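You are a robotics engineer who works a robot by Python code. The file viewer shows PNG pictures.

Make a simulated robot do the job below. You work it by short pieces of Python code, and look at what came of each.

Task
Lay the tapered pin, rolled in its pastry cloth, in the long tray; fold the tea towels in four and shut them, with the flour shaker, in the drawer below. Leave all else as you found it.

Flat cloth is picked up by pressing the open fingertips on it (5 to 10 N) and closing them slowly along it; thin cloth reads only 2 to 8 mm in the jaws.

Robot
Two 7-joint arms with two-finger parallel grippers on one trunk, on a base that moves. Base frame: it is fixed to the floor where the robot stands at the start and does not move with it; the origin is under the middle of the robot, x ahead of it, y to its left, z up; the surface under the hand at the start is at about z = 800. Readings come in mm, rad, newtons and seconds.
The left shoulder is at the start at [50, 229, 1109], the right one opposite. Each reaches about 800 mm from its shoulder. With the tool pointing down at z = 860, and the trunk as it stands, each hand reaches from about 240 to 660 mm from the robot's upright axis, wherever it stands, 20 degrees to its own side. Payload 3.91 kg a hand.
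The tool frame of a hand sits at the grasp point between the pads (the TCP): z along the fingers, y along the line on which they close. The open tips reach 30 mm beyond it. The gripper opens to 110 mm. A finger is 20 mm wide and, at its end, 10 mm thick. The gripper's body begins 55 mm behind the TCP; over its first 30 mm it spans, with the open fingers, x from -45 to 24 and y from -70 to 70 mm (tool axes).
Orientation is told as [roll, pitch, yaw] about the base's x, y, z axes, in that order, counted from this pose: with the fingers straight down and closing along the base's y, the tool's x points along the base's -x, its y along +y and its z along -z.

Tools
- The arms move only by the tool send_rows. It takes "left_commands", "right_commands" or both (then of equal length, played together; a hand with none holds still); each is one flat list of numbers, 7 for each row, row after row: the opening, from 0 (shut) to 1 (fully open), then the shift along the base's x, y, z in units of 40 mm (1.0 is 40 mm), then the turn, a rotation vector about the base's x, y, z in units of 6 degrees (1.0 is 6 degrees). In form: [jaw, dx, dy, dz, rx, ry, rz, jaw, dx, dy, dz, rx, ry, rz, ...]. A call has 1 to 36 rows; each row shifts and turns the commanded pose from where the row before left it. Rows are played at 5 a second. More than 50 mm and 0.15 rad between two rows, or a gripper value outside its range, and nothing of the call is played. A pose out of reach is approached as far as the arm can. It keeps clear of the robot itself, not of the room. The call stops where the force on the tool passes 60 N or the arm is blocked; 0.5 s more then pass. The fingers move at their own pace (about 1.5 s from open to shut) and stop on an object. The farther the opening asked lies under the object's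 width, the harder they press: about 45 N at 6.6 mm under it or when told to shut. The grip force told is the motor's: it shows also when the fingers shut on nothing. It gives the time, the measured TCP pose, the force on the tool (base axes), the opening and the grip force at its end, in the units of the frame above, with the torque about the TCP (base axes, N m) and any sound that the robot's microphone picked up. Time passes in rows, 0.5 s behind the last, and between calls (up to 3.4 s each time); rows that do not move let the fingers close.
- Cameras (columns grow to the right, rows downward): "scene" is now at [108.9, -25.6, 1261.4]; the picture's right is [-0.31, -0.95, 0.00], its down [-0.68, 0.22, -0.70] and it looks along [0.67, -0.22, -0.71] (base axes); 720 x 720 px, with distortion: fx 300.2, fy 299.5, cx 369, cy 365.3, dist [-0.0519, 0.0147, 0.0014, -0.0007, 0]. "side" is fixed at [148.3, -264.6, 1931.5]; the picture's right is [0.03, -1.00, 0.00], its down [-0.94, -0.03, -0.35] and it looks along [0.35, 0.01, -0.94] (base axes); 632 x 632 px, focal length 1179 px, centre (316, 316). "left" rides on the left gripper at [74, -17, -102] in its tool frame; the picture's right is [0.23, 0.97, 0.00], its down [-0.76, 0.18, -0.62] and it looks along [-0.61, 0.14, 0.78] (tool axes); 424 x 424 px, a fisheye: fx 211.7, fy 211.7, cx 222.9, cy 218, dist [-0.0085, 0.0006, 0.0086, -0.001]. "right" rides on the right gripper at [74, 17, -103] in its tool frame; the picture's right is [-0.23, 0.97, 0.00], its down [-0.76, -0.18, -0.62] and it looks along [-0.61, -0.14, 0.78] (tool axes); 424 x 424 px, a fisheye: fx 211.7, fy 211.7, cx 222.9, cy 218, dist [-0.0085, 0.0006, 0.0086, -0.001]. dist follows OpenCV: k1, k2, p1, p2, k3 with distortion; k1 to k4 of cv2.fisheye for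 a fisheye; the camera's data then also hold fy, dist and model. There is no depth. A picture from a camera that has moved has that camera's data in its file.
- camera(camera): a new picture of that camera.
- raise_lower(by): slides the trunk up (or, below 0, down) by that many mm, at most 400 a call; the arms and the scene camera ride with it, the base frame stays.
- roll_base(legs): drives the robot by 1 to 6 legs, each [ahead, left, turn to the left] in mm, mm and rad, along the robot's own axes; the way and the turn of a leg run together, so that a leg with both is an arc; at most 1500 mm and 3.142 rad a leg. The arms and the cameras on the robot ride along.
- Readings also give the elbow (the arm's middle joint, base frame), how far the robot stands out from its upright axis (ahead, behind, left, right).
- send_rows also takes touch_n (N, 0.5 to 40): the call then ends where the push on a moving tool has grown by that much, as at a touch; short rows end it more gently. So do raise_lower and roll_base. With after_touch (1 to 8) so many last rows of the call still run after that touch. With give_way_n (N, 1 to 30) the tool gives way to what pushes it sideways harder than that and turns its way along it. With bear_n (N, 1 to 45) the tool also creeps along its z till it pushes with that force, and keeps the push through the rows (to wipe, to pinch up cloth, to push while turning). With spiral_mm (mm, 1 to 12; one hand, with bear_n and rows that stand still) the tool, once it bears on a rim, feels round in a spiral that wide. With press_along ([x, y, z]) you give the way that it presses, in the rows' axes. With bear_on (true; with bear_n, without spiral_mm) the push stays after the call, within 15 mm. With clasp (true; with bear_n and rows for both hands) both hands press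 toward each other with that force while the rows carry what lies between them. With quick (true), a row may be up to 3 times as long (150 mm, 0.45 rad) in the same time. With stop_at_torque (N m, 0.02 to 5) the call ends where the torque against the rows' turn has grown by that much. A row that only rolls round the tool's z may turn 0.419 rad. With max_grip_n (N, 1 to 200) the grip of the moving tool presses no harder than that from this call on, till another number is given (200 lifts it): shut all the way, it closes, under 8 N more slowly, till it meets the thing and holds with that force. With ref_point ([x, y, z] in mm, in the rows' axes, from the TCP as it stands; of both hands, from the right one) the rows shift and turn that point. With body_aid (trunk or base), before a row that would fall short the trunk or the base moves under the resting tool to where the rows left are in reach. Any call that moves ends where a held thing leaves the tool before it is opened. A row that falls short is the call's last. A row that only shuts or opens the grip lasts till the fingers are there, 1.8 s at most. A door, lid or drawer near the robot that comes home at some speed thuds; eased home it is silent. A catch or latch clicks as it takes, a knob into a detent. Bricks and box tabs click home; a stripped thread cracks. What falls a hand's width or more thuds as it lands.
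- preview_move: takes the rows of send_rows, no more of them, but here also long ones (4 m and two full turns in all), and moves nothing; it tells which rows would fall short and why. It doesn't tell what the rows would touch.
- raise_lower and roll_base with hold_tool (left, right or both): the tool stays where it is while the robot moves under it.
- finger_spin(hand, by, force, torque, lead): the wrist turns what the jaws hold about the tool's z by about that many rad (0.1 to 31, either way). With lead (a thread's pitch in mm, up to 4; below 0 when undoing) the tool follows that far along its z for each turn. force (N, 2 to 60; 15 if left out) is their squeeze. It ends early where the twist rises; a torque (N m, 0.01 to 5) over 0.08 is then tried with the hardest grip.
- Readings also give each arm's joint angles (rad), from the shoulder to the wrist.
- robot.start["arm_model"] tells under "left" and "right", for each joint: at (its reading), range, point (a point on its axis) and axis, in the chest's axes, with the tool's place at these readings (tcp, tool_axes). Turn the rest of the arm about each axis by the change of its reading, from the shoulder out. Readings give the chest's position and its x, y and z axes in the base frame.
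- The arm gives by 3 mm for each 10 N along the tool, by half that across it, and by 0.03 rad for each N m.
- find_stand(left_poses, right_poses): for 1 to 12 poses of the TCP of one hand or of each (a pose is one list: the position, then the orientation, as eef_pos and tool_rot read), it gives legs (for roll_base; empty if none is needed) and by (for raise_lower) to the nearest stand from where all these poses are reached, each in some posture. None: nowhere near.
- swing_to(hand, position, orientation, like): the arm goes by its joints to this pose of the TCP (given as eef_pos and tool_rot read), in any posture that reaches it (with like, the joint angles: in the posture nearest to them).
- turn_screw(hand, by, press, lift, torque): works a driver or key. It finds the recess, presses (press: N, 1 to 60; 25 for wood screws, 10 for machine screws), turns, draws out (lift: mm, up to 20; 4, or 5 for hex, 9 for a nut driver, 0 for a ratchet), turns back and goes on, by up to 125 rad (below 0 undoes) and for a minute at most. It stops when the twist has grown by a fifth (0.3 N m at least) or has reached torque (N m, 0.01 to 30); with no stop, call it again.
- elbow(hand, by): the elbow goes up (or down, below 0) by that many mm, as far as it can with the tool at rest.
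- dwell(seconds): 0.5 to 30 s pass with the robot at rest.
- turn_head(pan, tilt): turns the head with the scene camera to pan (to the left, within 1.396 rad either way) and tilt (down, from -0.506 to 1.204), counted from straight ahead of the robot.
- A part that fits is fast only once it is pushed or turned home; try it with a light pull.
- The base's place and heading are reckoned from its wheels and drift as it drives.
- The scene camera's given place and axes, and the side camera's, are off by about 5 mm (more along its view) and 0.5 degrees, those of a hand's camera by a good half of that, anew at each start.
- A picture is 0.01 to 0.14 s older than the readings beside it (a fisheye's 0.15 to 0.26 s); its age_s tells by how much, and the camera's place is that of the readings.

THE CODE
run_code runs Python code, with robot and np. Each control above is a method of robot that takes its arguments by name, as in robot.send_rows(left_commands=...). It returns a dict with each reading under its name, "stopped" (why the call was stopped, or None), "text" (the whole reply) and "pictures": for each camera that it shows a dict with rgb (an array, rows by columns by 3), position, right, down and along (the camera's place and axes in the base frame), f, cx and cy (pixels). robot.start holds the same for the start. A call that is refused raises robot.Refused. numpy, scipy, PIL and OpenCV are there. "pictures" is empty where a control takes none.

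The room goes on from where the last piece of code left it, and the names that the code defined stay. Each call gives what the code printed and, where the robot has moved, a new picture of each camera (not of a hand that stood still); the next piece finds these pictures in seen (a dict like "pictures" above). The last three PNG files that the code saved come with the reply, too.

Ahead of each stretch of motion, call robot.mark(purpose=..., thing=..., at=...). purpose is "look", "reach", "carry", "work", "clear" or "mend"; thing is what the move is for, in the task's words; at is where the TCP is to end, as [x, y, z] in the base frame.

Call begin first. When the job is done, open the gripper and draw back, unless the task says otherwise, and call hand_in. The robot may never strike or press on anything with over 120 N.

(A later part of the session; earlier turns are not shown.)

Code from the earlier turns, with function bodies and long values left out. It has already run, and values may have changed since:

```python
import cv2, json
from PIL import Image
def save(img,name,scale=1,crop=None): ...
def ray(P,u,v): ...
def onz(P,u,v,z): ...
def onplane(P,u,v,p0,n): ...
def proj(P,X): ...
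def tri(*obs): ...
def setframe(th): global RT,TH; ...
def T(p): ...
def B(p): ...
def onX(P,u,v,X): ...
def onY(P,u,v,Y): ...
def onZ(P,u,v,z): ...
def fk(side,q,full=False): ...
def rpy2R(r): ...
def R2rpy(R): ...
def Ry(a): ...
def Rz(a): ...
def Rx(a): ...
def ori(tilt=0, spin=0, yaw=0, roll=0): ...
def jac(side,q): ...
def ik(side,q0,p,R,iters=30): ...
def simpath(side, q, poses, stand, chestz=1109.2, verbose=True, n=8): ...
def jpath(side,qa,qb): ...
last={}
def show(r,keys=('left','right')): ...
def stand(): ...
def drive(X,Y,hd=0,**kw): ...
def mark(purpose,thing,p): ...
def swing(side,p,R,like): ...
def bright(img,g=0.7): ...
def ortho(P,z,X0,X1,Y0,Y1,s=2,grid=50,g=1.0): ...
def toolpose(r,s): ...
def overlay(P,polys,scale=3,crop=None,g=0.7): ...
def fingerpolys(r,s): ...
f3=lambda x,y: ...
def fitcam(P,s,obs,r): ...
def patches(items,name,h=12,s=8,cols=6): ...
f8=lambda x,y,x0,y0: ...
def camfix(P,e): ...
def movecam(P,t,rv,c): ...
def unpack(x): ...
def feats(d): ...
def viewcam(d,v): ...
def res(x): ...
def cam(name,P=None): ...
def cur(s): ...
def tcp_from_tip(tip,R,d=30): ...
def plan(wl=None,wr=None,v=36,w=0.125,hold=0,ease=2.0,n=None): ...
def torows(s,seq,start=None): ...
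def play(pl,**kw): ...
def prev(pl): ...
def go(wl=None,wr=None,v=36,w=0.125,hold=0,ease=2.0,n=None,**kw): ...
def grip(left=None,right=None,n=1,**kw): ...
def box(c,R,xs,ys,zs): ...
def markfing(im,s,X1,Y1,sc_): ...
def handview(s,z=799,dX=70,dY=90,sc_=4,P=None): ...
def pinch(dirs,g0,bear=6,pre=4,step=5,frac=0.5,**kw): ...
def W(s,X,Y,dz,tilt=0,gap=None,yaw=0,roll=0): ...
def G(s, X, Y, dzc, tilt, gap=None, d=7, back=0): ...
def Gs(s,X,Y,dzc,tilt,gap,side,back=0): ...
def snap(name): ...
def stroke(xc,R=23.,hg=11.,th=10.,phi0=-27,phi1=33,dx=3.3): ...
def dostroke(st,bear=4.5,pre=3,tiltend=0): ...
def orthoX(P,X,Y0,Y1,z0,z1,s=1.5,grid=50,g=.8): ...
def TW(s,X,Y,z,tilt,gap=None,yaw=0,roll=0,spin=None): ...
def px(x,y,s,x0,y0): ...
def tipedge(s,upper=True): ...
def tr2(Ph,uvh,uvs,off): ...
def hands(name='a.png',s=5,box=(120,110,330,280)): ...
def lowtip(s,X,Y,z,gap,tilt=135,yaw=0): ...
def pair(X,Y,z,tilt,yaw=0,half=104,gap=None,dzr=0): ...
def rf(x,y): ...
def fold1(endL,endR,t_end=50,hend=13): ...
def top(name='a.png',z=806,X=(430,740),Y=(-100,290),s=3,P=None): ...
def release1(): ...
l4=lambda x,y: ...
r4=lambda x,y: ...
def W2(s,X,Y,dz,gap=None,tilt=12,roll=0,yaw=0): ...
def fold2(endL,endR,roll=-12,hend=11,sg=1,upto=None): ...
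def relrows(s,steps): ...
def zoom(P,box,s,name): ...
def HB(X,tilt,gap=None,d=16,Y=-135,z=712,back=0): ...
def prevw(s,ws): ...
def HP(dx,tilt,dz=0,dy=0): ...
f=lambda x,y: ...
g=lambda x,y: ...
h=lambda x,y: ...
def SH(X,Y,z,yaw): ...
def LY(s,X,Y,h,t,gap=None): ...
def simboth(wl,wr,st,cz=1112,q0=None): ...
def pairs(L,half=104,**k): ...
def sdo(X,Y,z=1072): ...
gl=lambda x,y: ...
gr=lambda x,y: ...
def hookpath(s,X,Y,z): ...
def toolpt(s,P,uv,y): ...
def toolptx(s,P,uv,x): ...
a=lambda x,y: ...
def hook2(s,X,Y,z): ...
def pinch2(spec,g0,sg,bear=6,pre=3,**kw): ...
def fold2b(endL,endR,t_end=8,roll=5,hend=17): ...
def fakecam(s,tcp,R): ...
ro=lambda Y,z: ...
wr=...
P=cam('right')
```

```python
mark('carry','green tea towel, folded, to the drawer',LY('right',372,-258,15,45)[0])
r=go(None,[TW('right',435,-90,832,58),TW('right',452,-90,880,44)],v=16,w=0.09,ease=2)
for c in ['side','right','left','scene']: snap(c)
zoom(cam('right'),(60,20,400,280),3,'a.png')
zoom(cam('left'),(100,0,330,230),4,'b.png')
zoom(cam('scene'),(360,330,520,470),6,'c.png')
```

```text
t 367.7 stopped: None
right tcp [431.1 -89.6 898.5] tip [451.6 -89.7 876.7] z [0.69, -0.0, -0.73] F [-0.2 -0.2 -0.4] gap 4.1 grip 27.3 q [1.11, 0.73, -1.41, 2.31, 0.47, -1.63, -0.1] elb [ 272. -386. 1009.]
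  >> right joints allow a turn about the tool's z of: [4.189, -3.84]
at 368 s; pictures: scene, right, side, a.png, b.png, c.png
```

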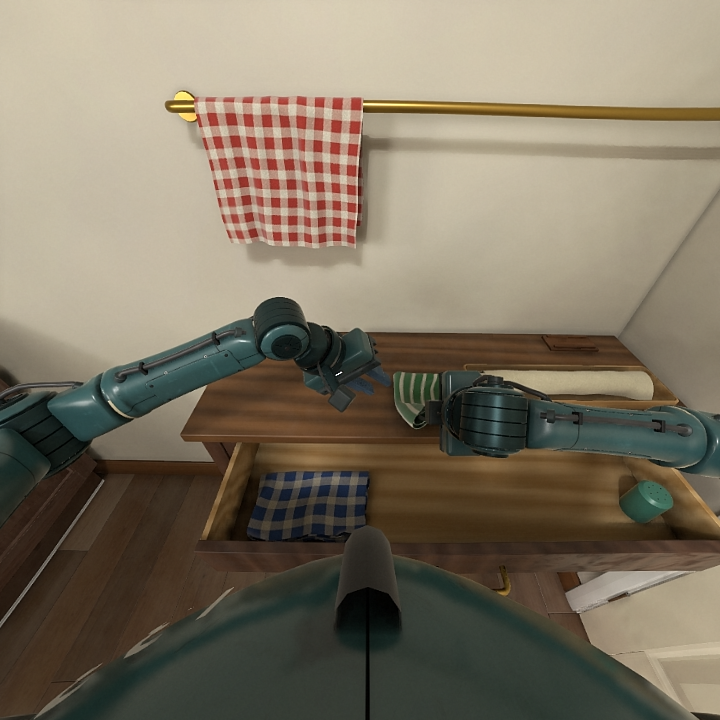

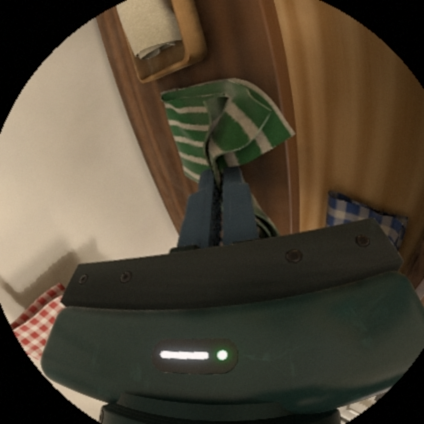

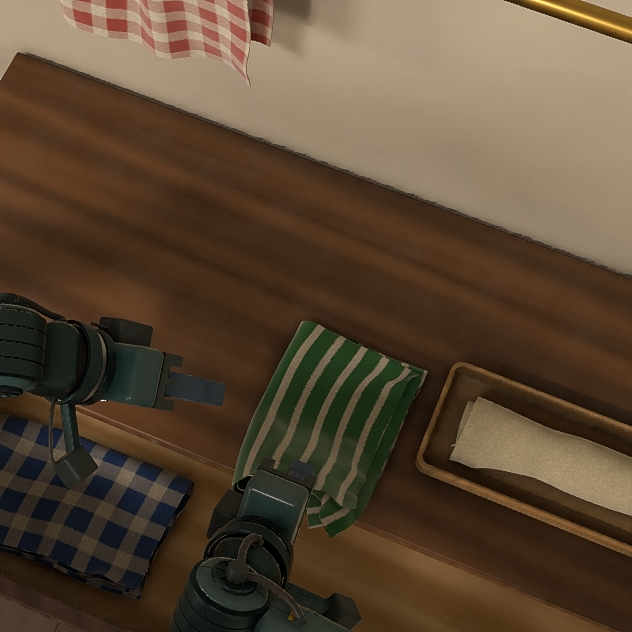

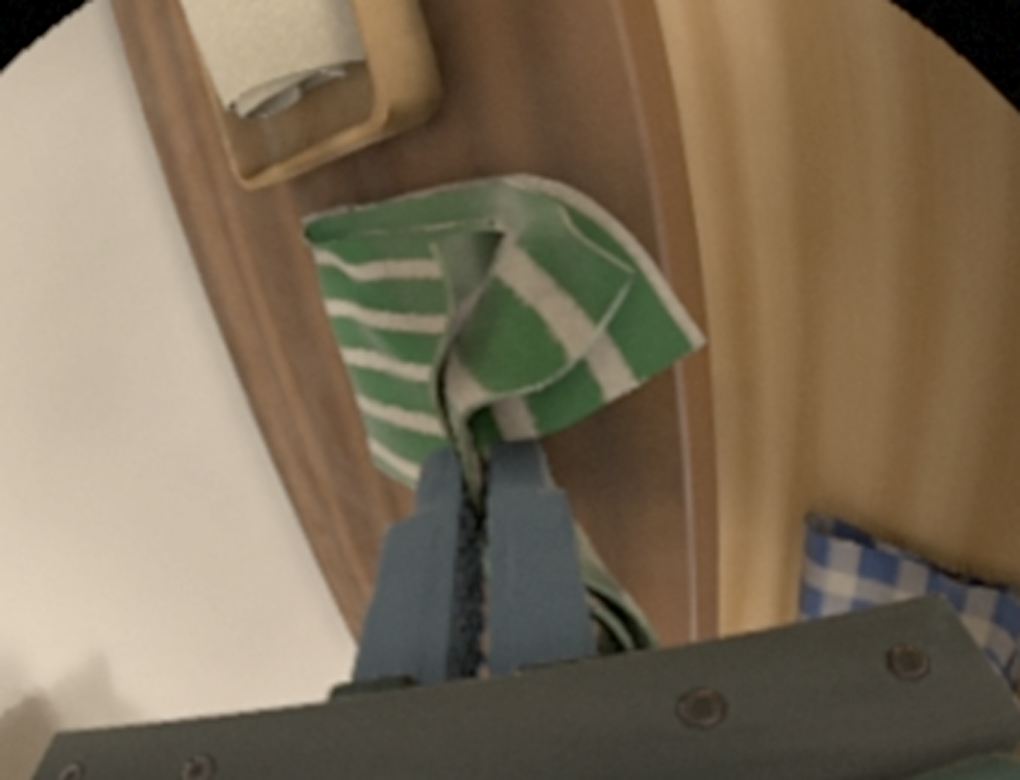

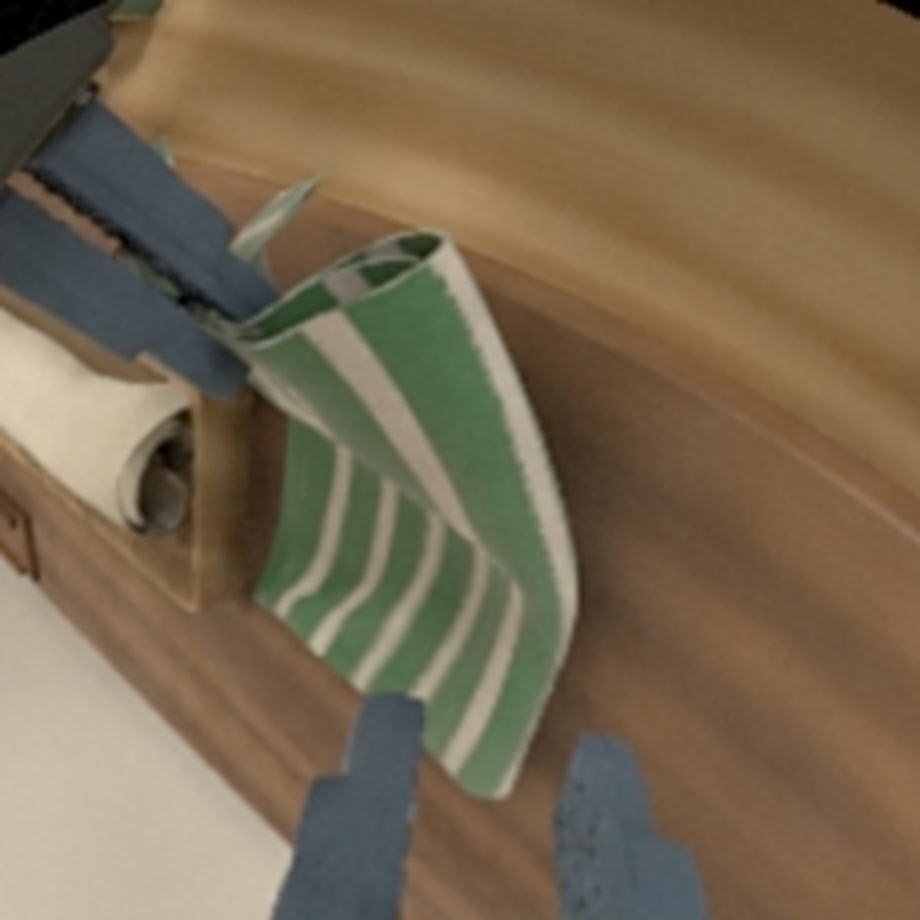

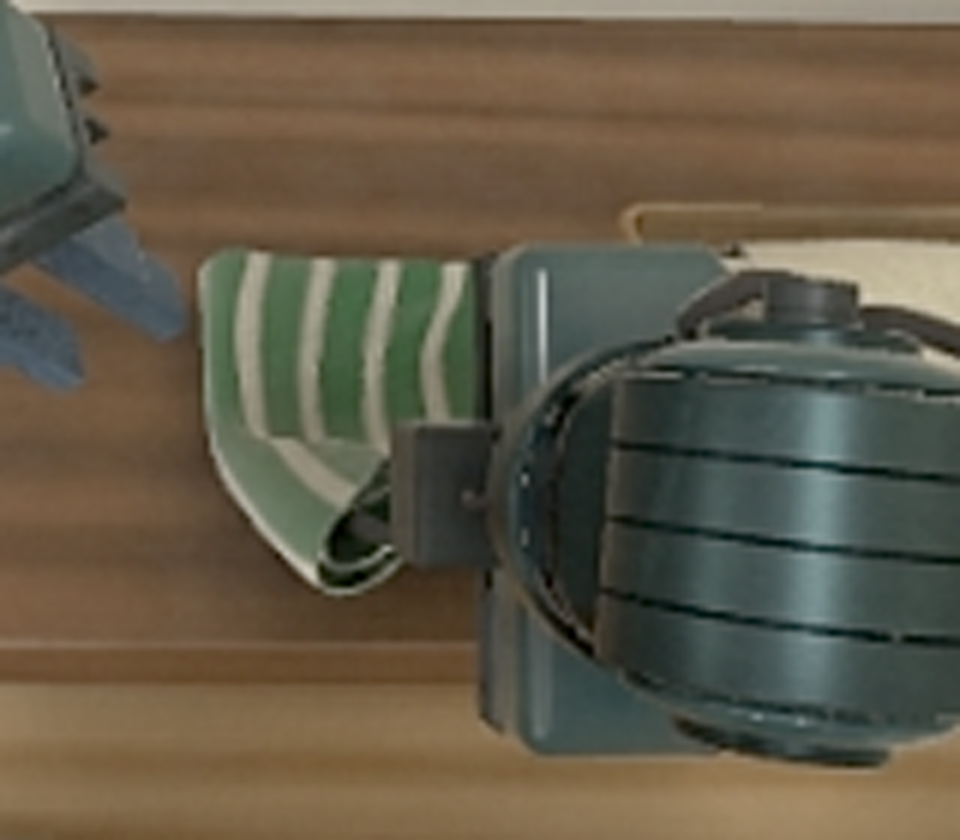

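```python
wr=[TW('right',470,-90,930,30),TW('right',482,-92,1012,10),TW('right',430,-150,1030,7,yaw=-28),TW('right',380,-290,1022,6,yaw=-68),TW('right',361,-420,990,6,yaw=-90),TW('right',360,-444,905,6,yaw=-90)]
Yf=-446
lay=[LY('right',362+10*dy/193,Yf+dy,h,t) for dy,h,t in((6,203,6),(30,180,10),(84,130,20),(141,80,33),(176,50,41),(187,26,45),(193,13,45))]
prevw('right',wr+lay)
o=simpath('right',np.array(last['right_joint angles']),[(p,R) for p,R,g in wr+lay],stand(),1112)
```

```text
every row is in reach
[455. -90. 956.] q [1.32, 0.7, -1.27, 2.16, 0.96, -1.7, -0.23] err 0.0 jump 0.07 elbow [ 301. -378. 1056.] wrist [ 360.  -90. 1121.]
[ 477.  -92. 1042.] q [1.6, 0.58, -1.23, 1.76, 1.5, -1.85, -0.41] err 0.0 jump 0.08 elbow [ 325. -349. 1126.] wrist [ 444.  -92. 1229.]
[ 427. -148. 1060.] q [1.76, 0.78, -1.35, 1.93, 1.7, -1.86, 0.09] err 0.0 jump 0.07 elbow [ 286. -398. 1161.] wrist [ 406. -137. 1248.]
[ 379. -287. 1052.] q [1.89, 1.22, -1.49, 2.06, 1.76, -1.9, 0.48] err 0.0 jump 0.06 elbow [ 176. -479. 1153.] wrist [ 371. -269. 1241.]
[ 361. -417. 1020.] q [1.89, 1.52, -1.58, 1.94, 1.6, -1.9, 0.42] err 0.0 jump 0.04 elbow [  93. -504. 1123.] wrist [ 361. -397. 1209.]
[ 360. -441.  935.] q [1.74, 1.59, -1.7, 1.93, 1.48, -1.65, 0.35] err 0.0 jump 0.03 elbow [  72. -506. 1112.] wrist [ 360. -421. 1124.]
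[ 362. -437.  915.] q [1.68, 1.58, -1.71, 1.94, 1.46, -1.58, 0.37] err 0.0 jump 0.01 elbow [  75. -506. 1111.] wrist [ 362. -417. 1104.]
[ 364. -411.  892.] q [1.62, 1.52, -1.73, 2.02, 1.37, -1.55, 0.51] err 0.0 jump 0.02 elbow [  93. -504. 1110.] wrist [ 364. -378. 1079.]
[ 366. -352.  840.] q [1.49, 1.3, -1.81, 2.1, 1.16, -1.58, 0.87] err 0.0 jump 0.04 elbow [ 158. -488. 1099.] wrist [ 366. -287. 1019.]
[ 369. -289.  787.] q [1.36, 0.94, -1.9, 2.03, 1.01, -1.73, 1.21] err 0.0 jump 0.05 elbow [ 249. -434. 1065.] wrist [ 369. -185.  947.]
[ 371. -250.  755.] q [1.31, 0.7, -1.99, 1.9, 1.01, -1.81, 1.37] err 0.0 jump 0.03 elbow [ 295. -380. 1040.] wrist [ 371. -126.  898.]
[ 372. -238.  729.] q [1.29, 0.58, -2.06, 1.79, 1.02, -1.8, 1.43] err 0.0 jump 0.02 elbow [ 312. -348. 1027.] wrist [ 372. -103.  864.]
[ 372. -232.  716.] q [1.28, 0.54, -2.1, 1.75, 1.03, -1.76, 1.44] err 0.0 jump 0.01 elbow [ 317. -337. 1024.] wrist [372. -97. 851.]
at 368 s; pictures: scene, side
```

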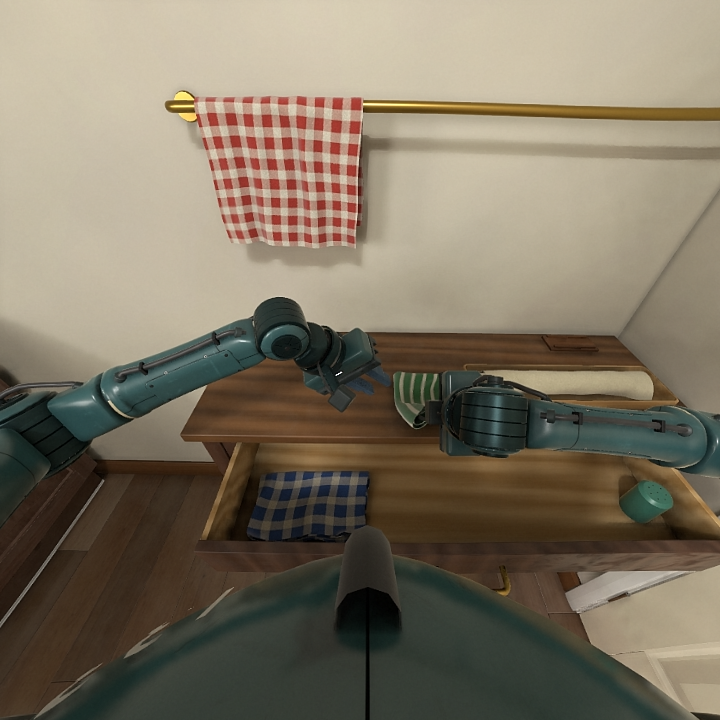

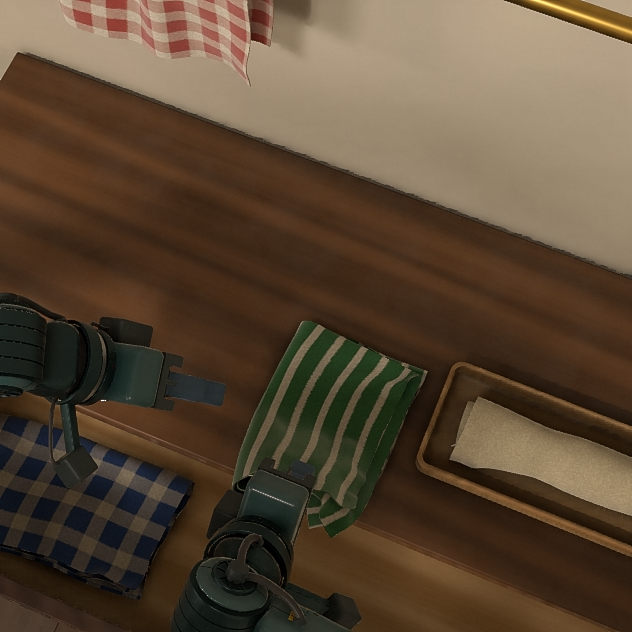

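```python
r=go(None,wr,v=22,w=0.1,ease=3)
for c in ['side','right','left','scene']: snap(c)
zoom(cam('right'),(60,20,400,280),3,'a.png')
zoom(cam('left'),(60,0,330,200),4,'b.png')
zoom(cam('scene'),(500,360,720,580),5,'c.png')
```

```text
t 375.5 stopped: None
right tcp [ 360.5 -441.3  935.1] tip [ 360.5 -444.5  905.3] z [0.0, -0.1, -0.99] F [ 0.4 -0.2  0.2] gap 4.1 grip 28.2 q [1.58, 1.57, -1.55, 1.92, 1.48, -1.64, 0.34] elb [  72. -505. 1114.]
  >> right joints allow a turn about the tool's z of: [2.618, -3.316]
at 376 s; pictures: scene, right, side, a.png, b.png, c.png
```

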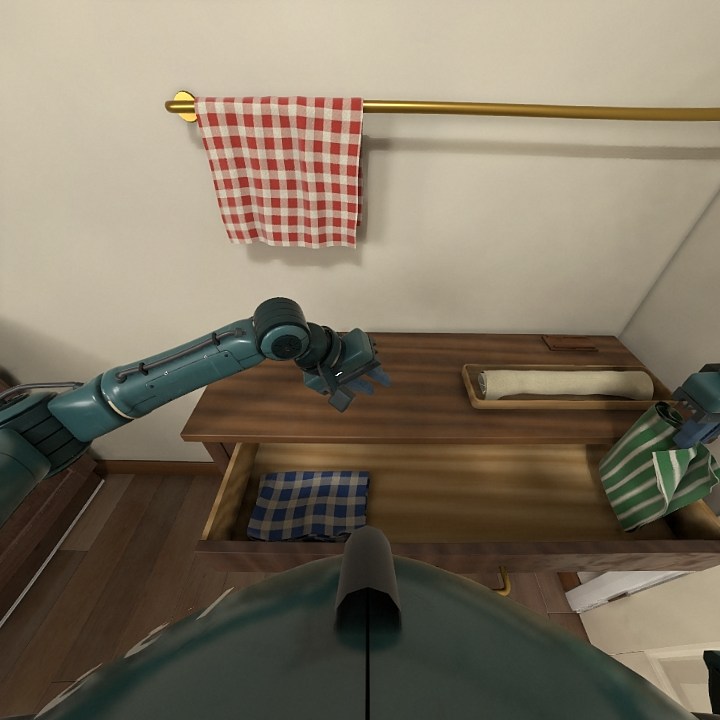

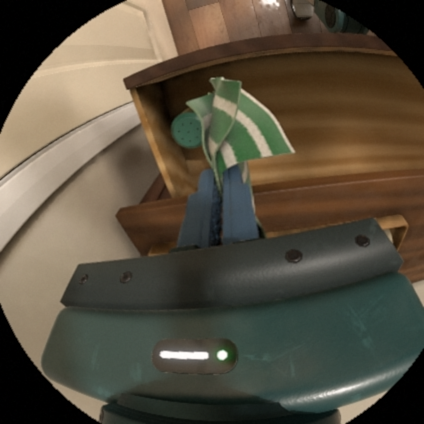

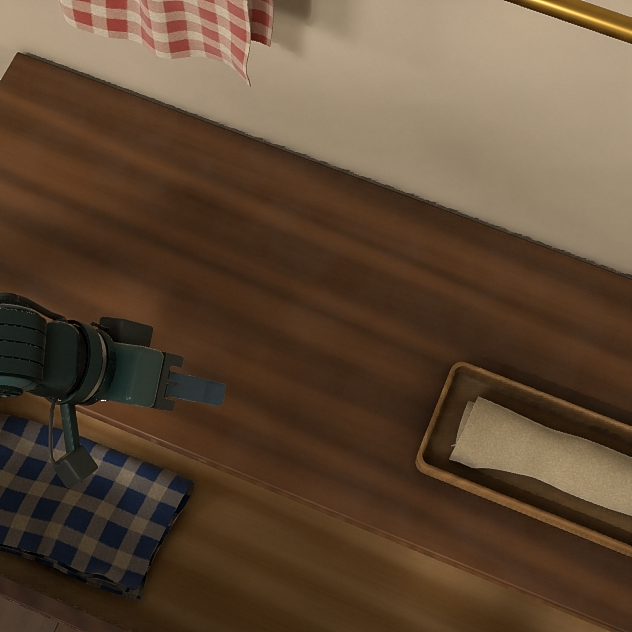

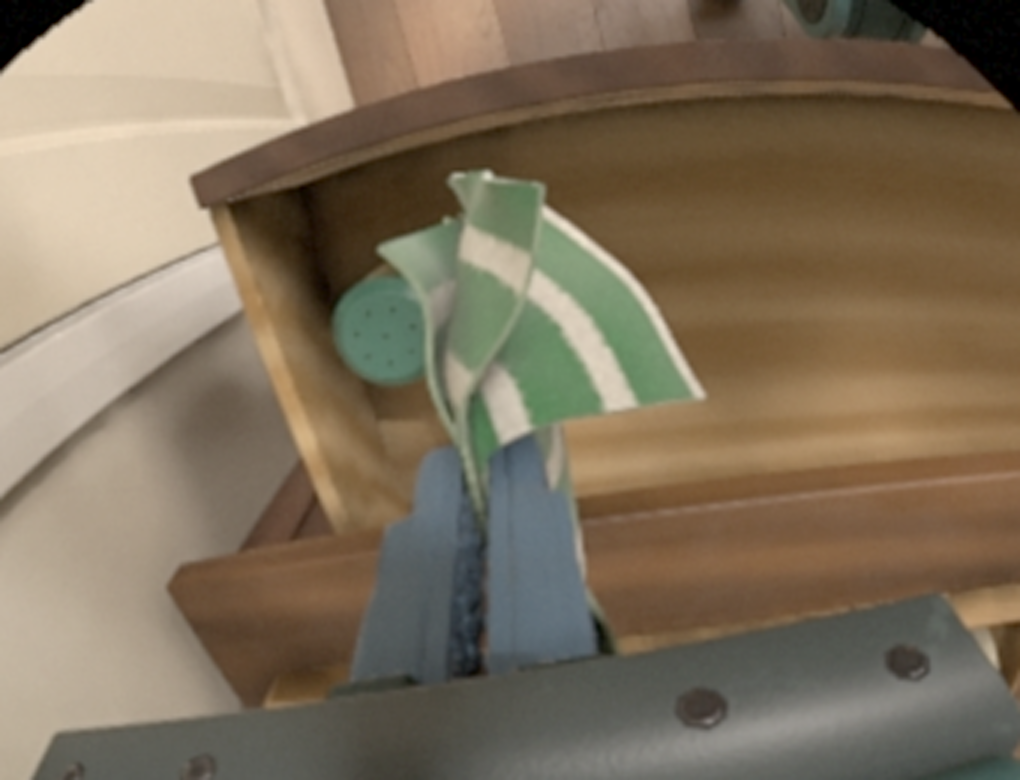

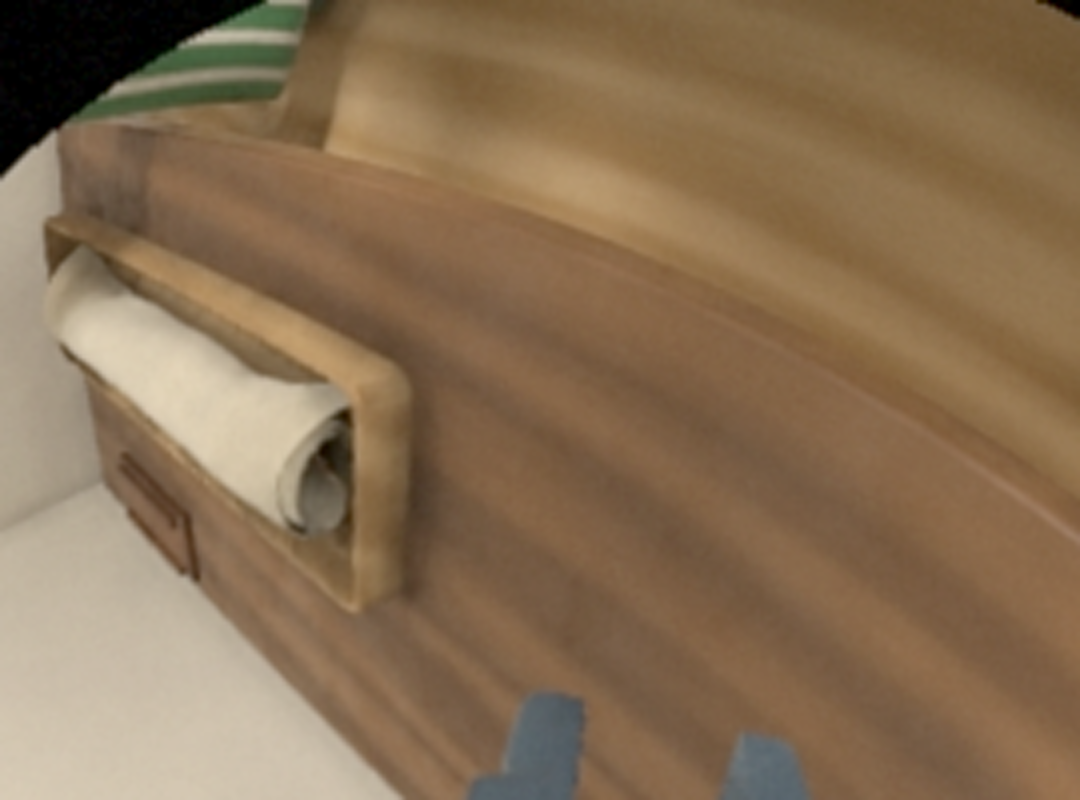

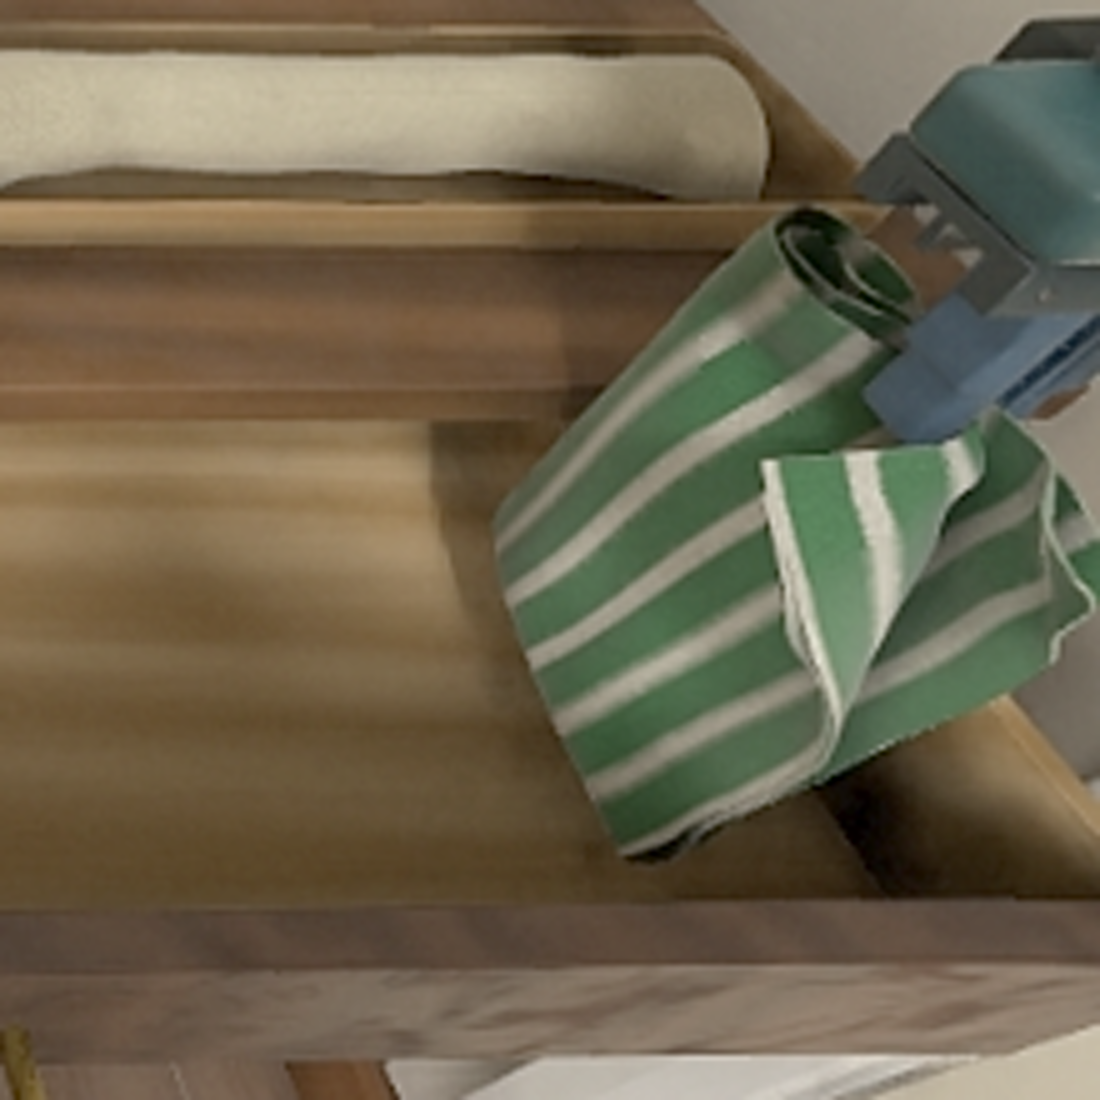

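```python
c=tri([(cam('right'),295,152.3),(cam('scene'),653,452.4)]) if False else None
lay=[LY('right',X,Yf+dy,h,t) for X,dy,h,t in((360,6,203,6),(360,30,180,10),(360,84,130,22),(361,136,86,36),(363,160,66,42))]
r=go(None,lay,v=15,w=0.08,ease=2)
for c in ['side','right','left','scene']: snap(c)
zoom(cam('right'),(60,20,400,280),3,'a.png')
zoom(cam('left'),(60,0,330,200),4,'b.png')
zoom(cam('scene'),(460,380,700,580),5,'c.png')
```

```text
t 379.6 stopped: None
right tcp [ 363.6 -266.1  770.4] tip [ 363.7 -286.2  748.1] z [0.0, -0.67, -0.74] F [-0.1 -0.   0.7] gap 4.1 grip 27.9 q [1.29, 0.77, -1.93, 1.95, 0.96, -1.86, 1.33] elb [ 277. -396. 1041.]
  >> right joints allow a turn about the tool's z of: [1.745, -4.538]
at 380 s; pictures: scene, right, side, a.png, b.png, c.png
```

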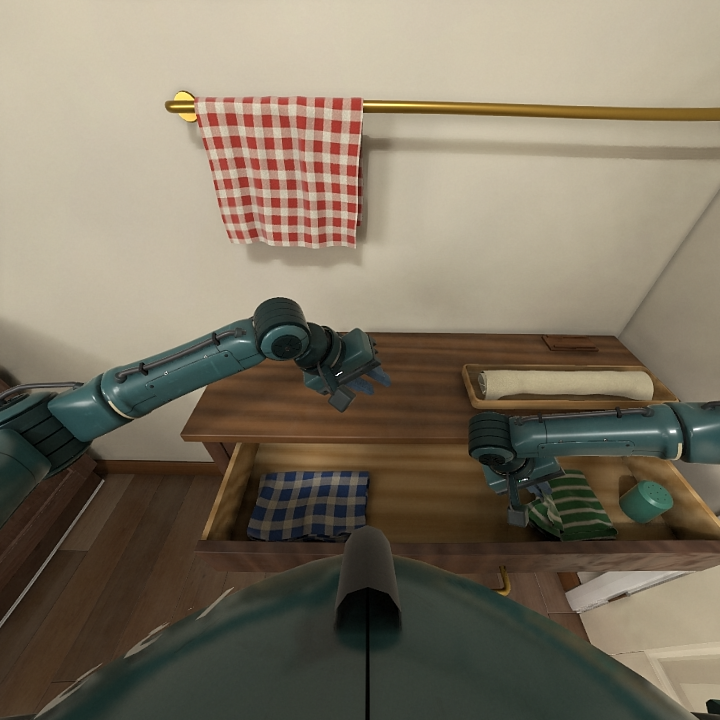

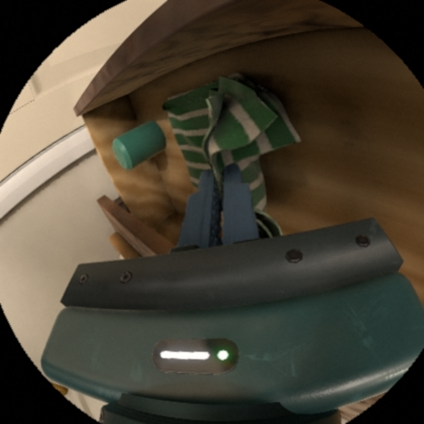

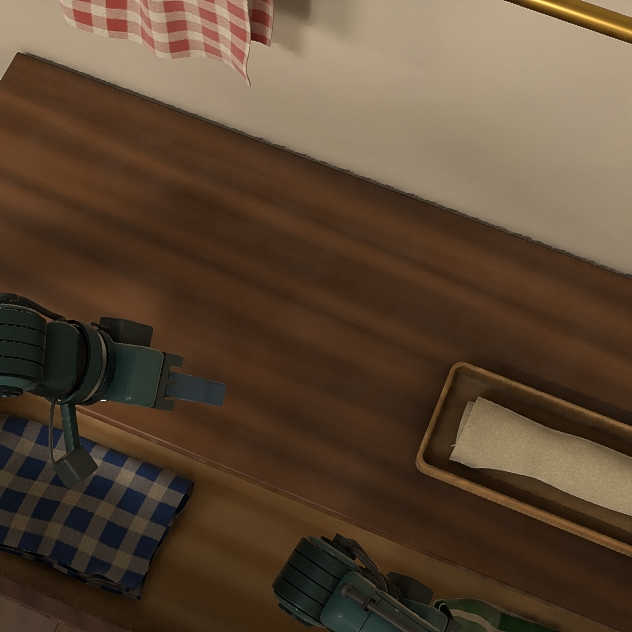

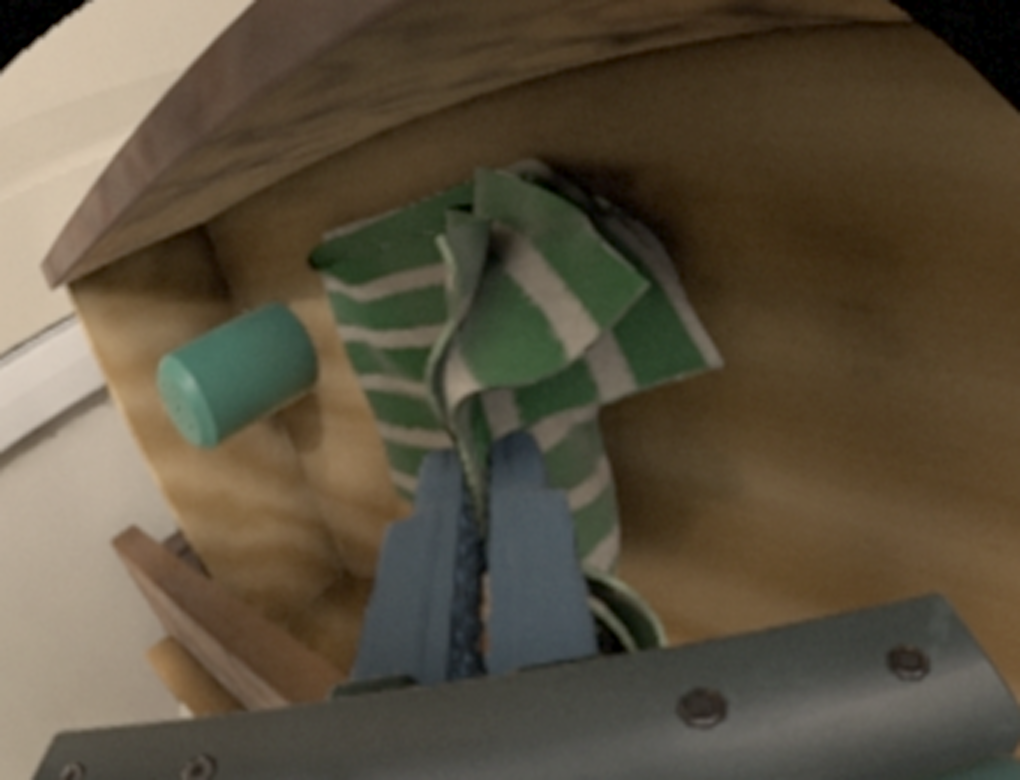

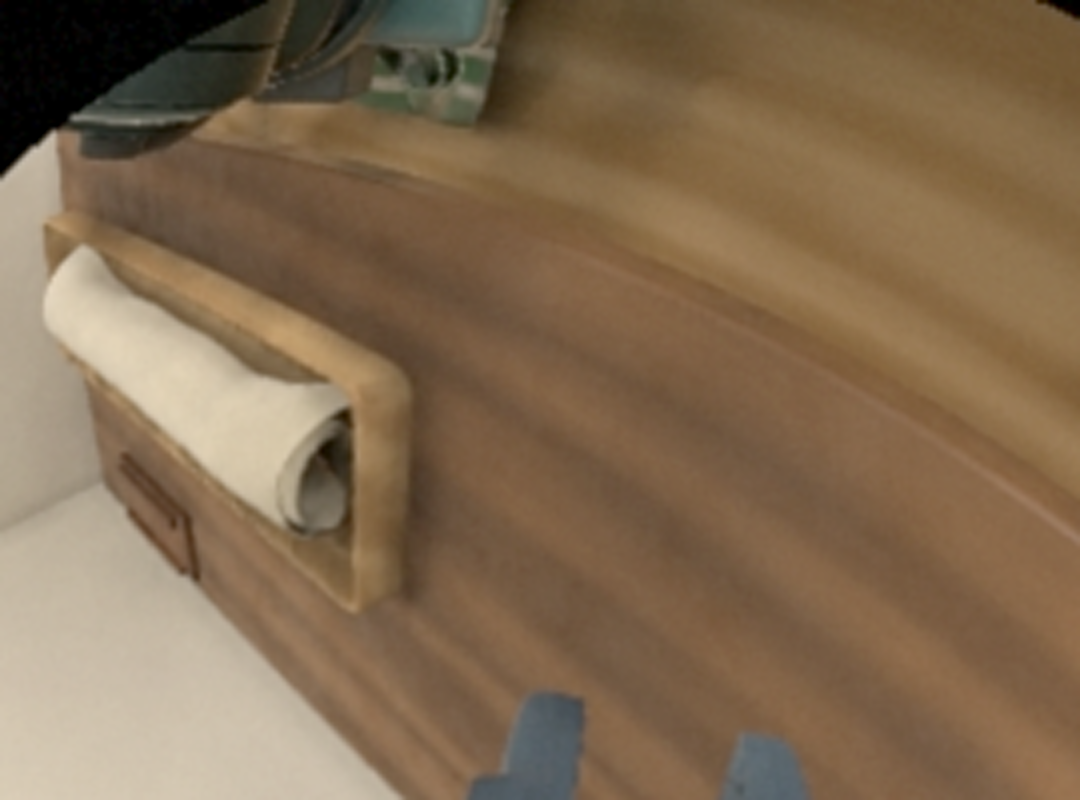

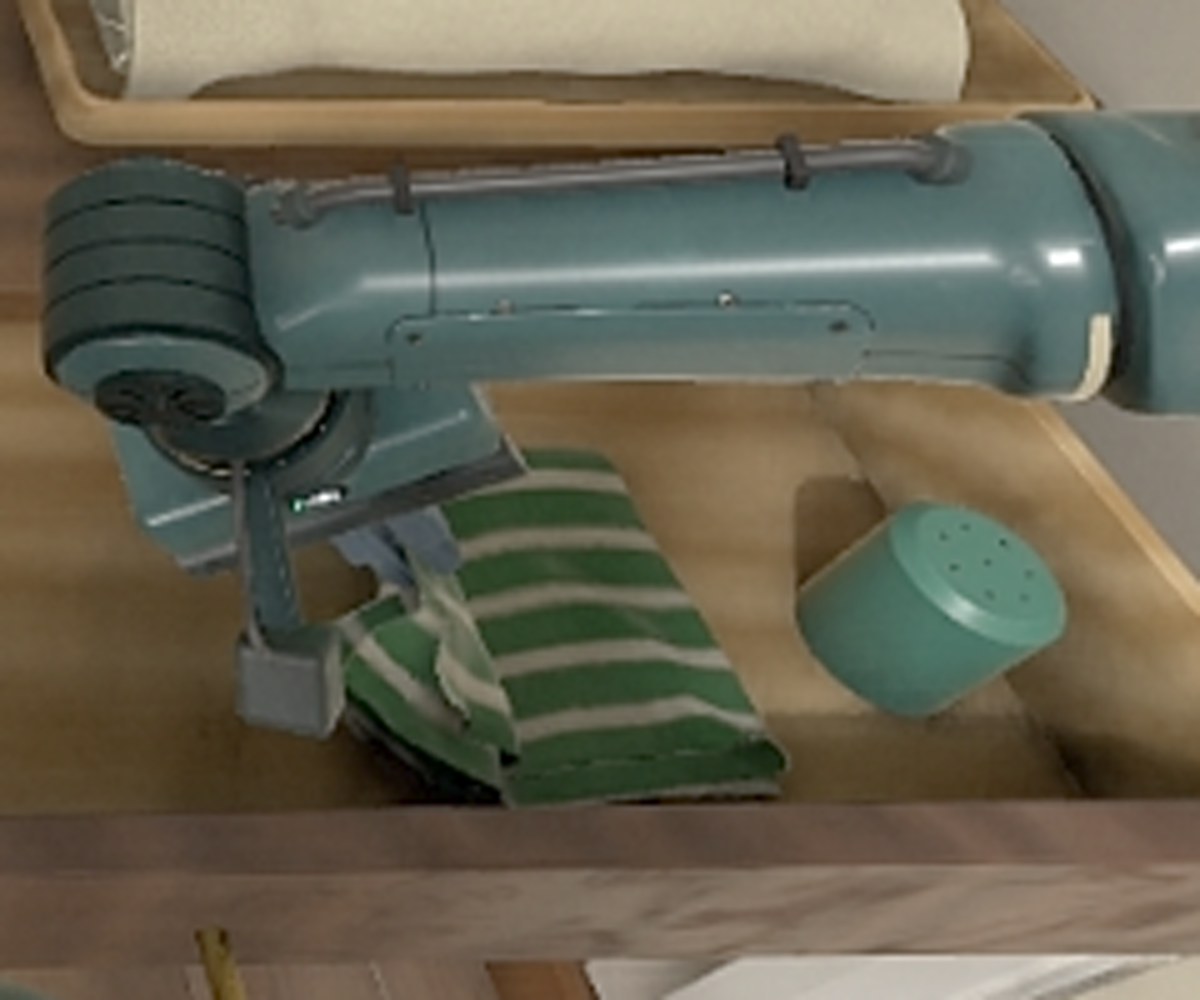

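```python
P=cam('right')
print(onZ(P,60+312/3,20+260/3,683).round(),onZ(P,60+400/3,20+490/3,683).round(), tri((P,60+312/3,20+260/3),(cam('scene'),460+788/5,380+762/5)))
lay=[LY('right',X,Yf+dy,h,t) for X,dy,h,t in((368,176,48,44),(375,188,25,46),(378,195,12,47))]
r=go(None,lay,v=9,w=0.08,ease=1.5,touch_n=5)
for c in ['side','right','left','scene']: snap(c)
zoom(cam('right'),(60,20,400,280),3,'a.png')
zoom(cam('scene'),(440,400,680,580),5,'c.png')
```

```text
[ 315. -435.  683.] [ 436. -429.  683.] (array([ 140.2, -529.1,  674.9]), [0.9, 0.9])
t 383.4 stopped: None
right tcp [ 378.2 -229.1  714.5] tip [ 378.1 -251.1  694.1] z [-0.0, -0.73, -0.68] F [0.2 0.2 0.7] gap 4.1 grip 28.1 q [1.16, 0.54, -1.95, 1.68, 0.93, -1.87, 1.35] elb [ 303. -336.  998.]
  >> right joints allow a turn about the tool's z of: [1.745, -4.538]
at 383 s; pictures: scene, right, side, a.png, c.png
```

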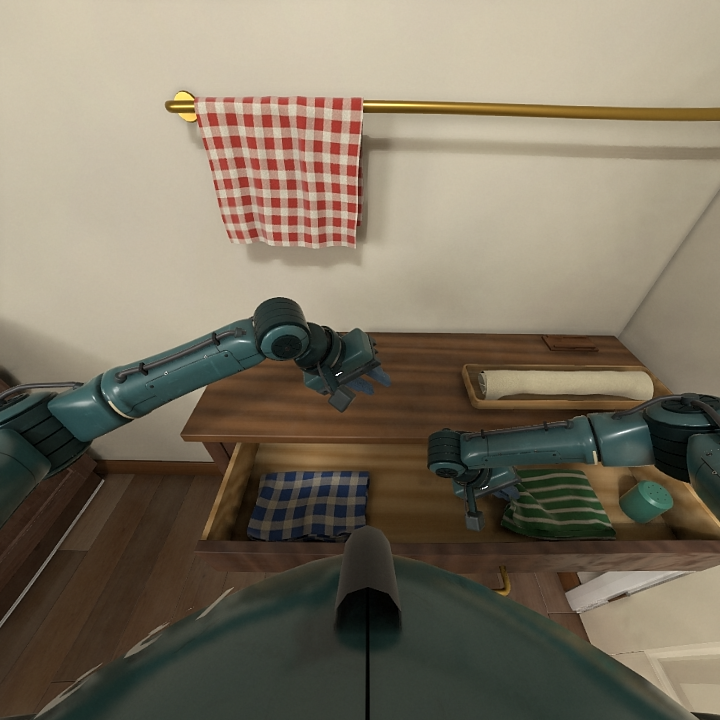

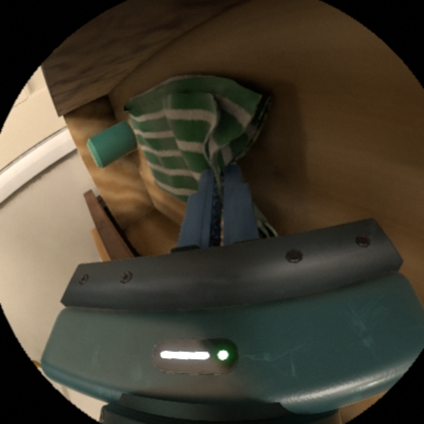

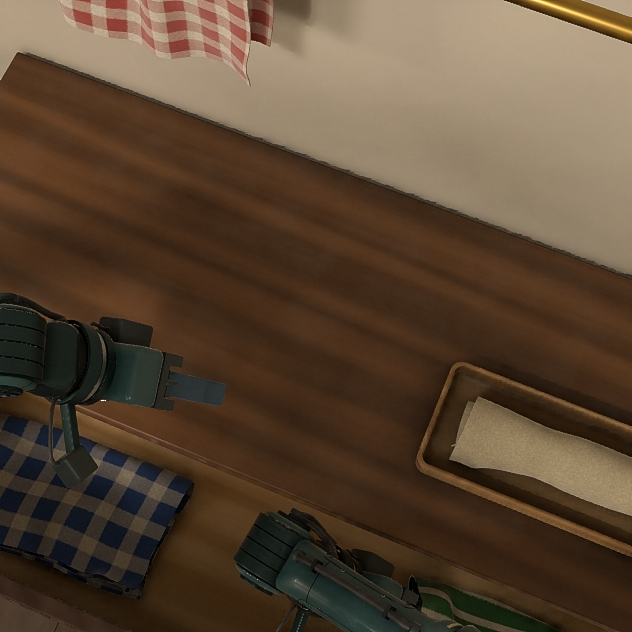

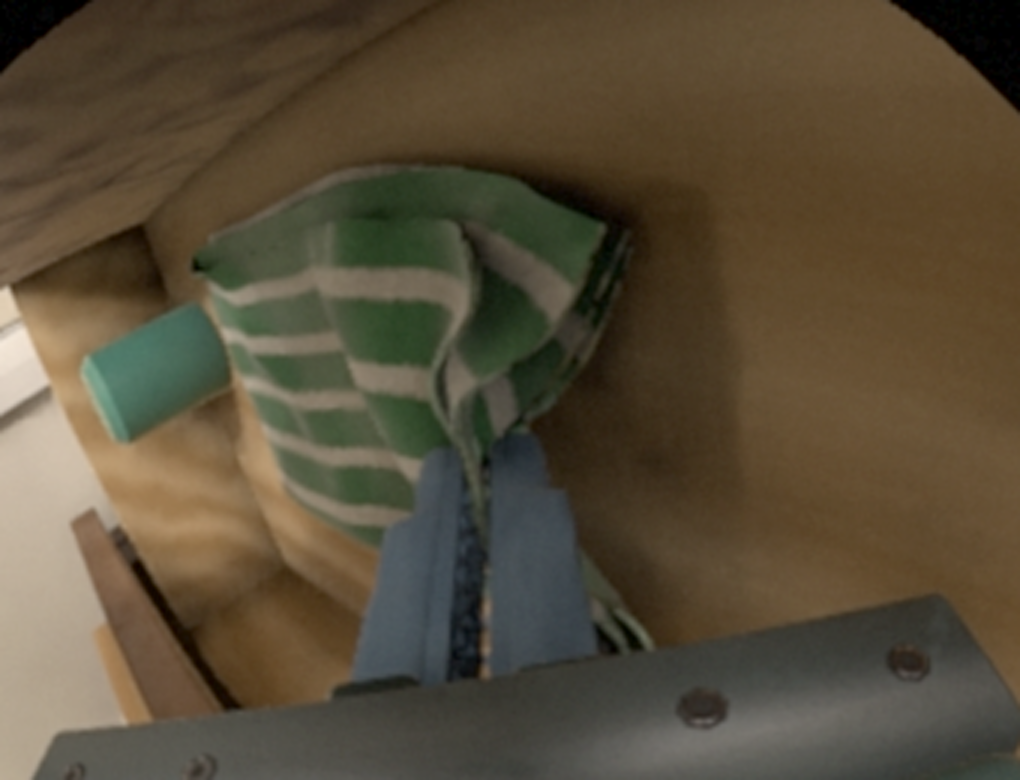

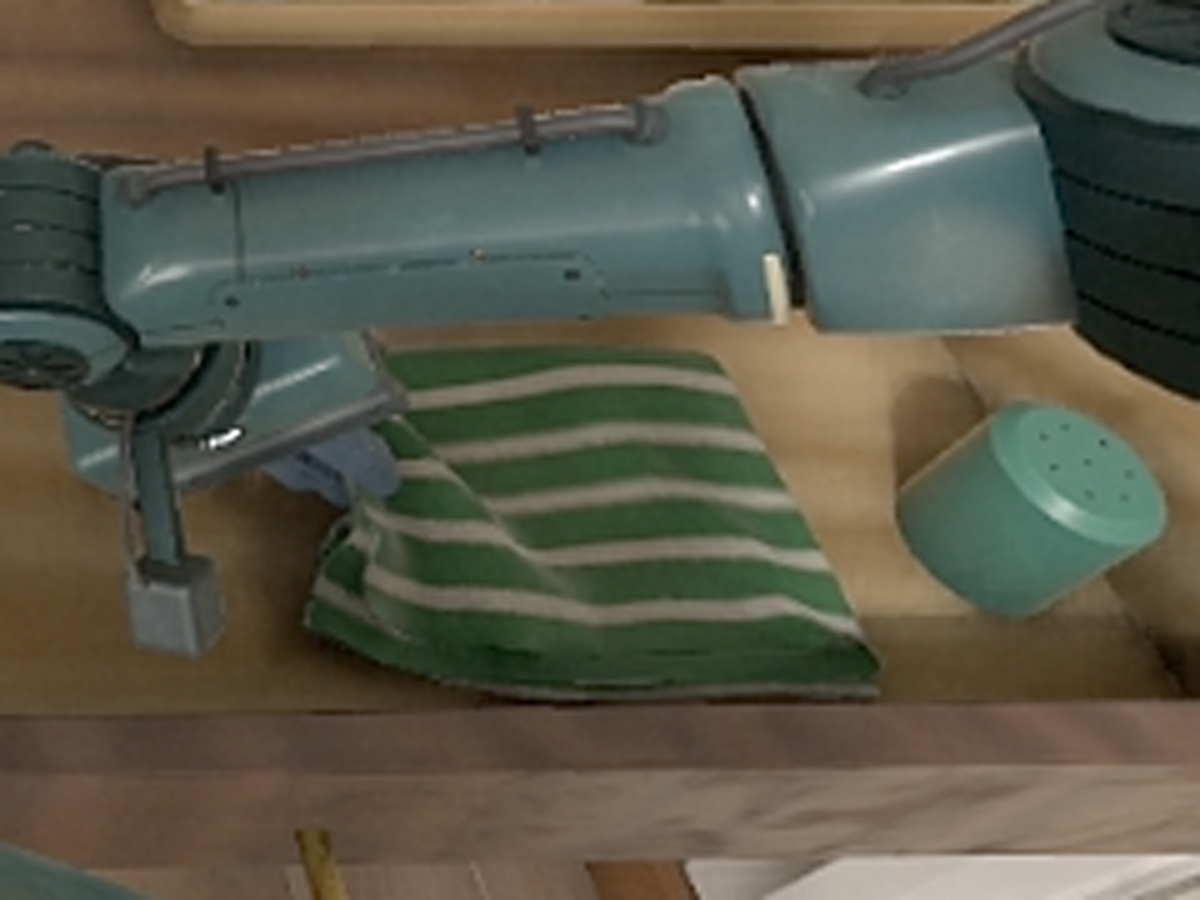

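```python
P=cam('right')
im=cv2.resize(P['rgb'][60:200,190:300],None,fx=9,fy=9,interpolation=cv2.INTER_CUBIC).astype(float)
Image.fromarray((255*(np.clip(im/150,0,1))**0.7).astype(np.uint8)).save('a.png')
Image.fromarray(ortho(P,678,270,460,-470,-190,4,grid=20,g=.6)).save('b.png')
S=cam('scene')
im=cv2.resize(S['rgb'][470:550,485:565],None,fx=12,fy=12,interpolation=cv2.INTER_CUBIC).astype(float)
Image.fromarray((255*(np.clip(im/160,0,1))**0.7).astype(np.uint8)).save('c.png')
print(tri((P,60+630/3,20+235/3),(S,440+305/5,400+622/5)), tri((P,60+605/3,20+225/3),(S,440+305/5,400+622/5)))
```

```text
(array([ 232.5, -329.6,  662.1]), [4.1, 4.1]) (array([ 229.9, -322.5,  676.4]), [3.7, 3.7])
at 383 s; pictures: a.png, b.png, c.png
```

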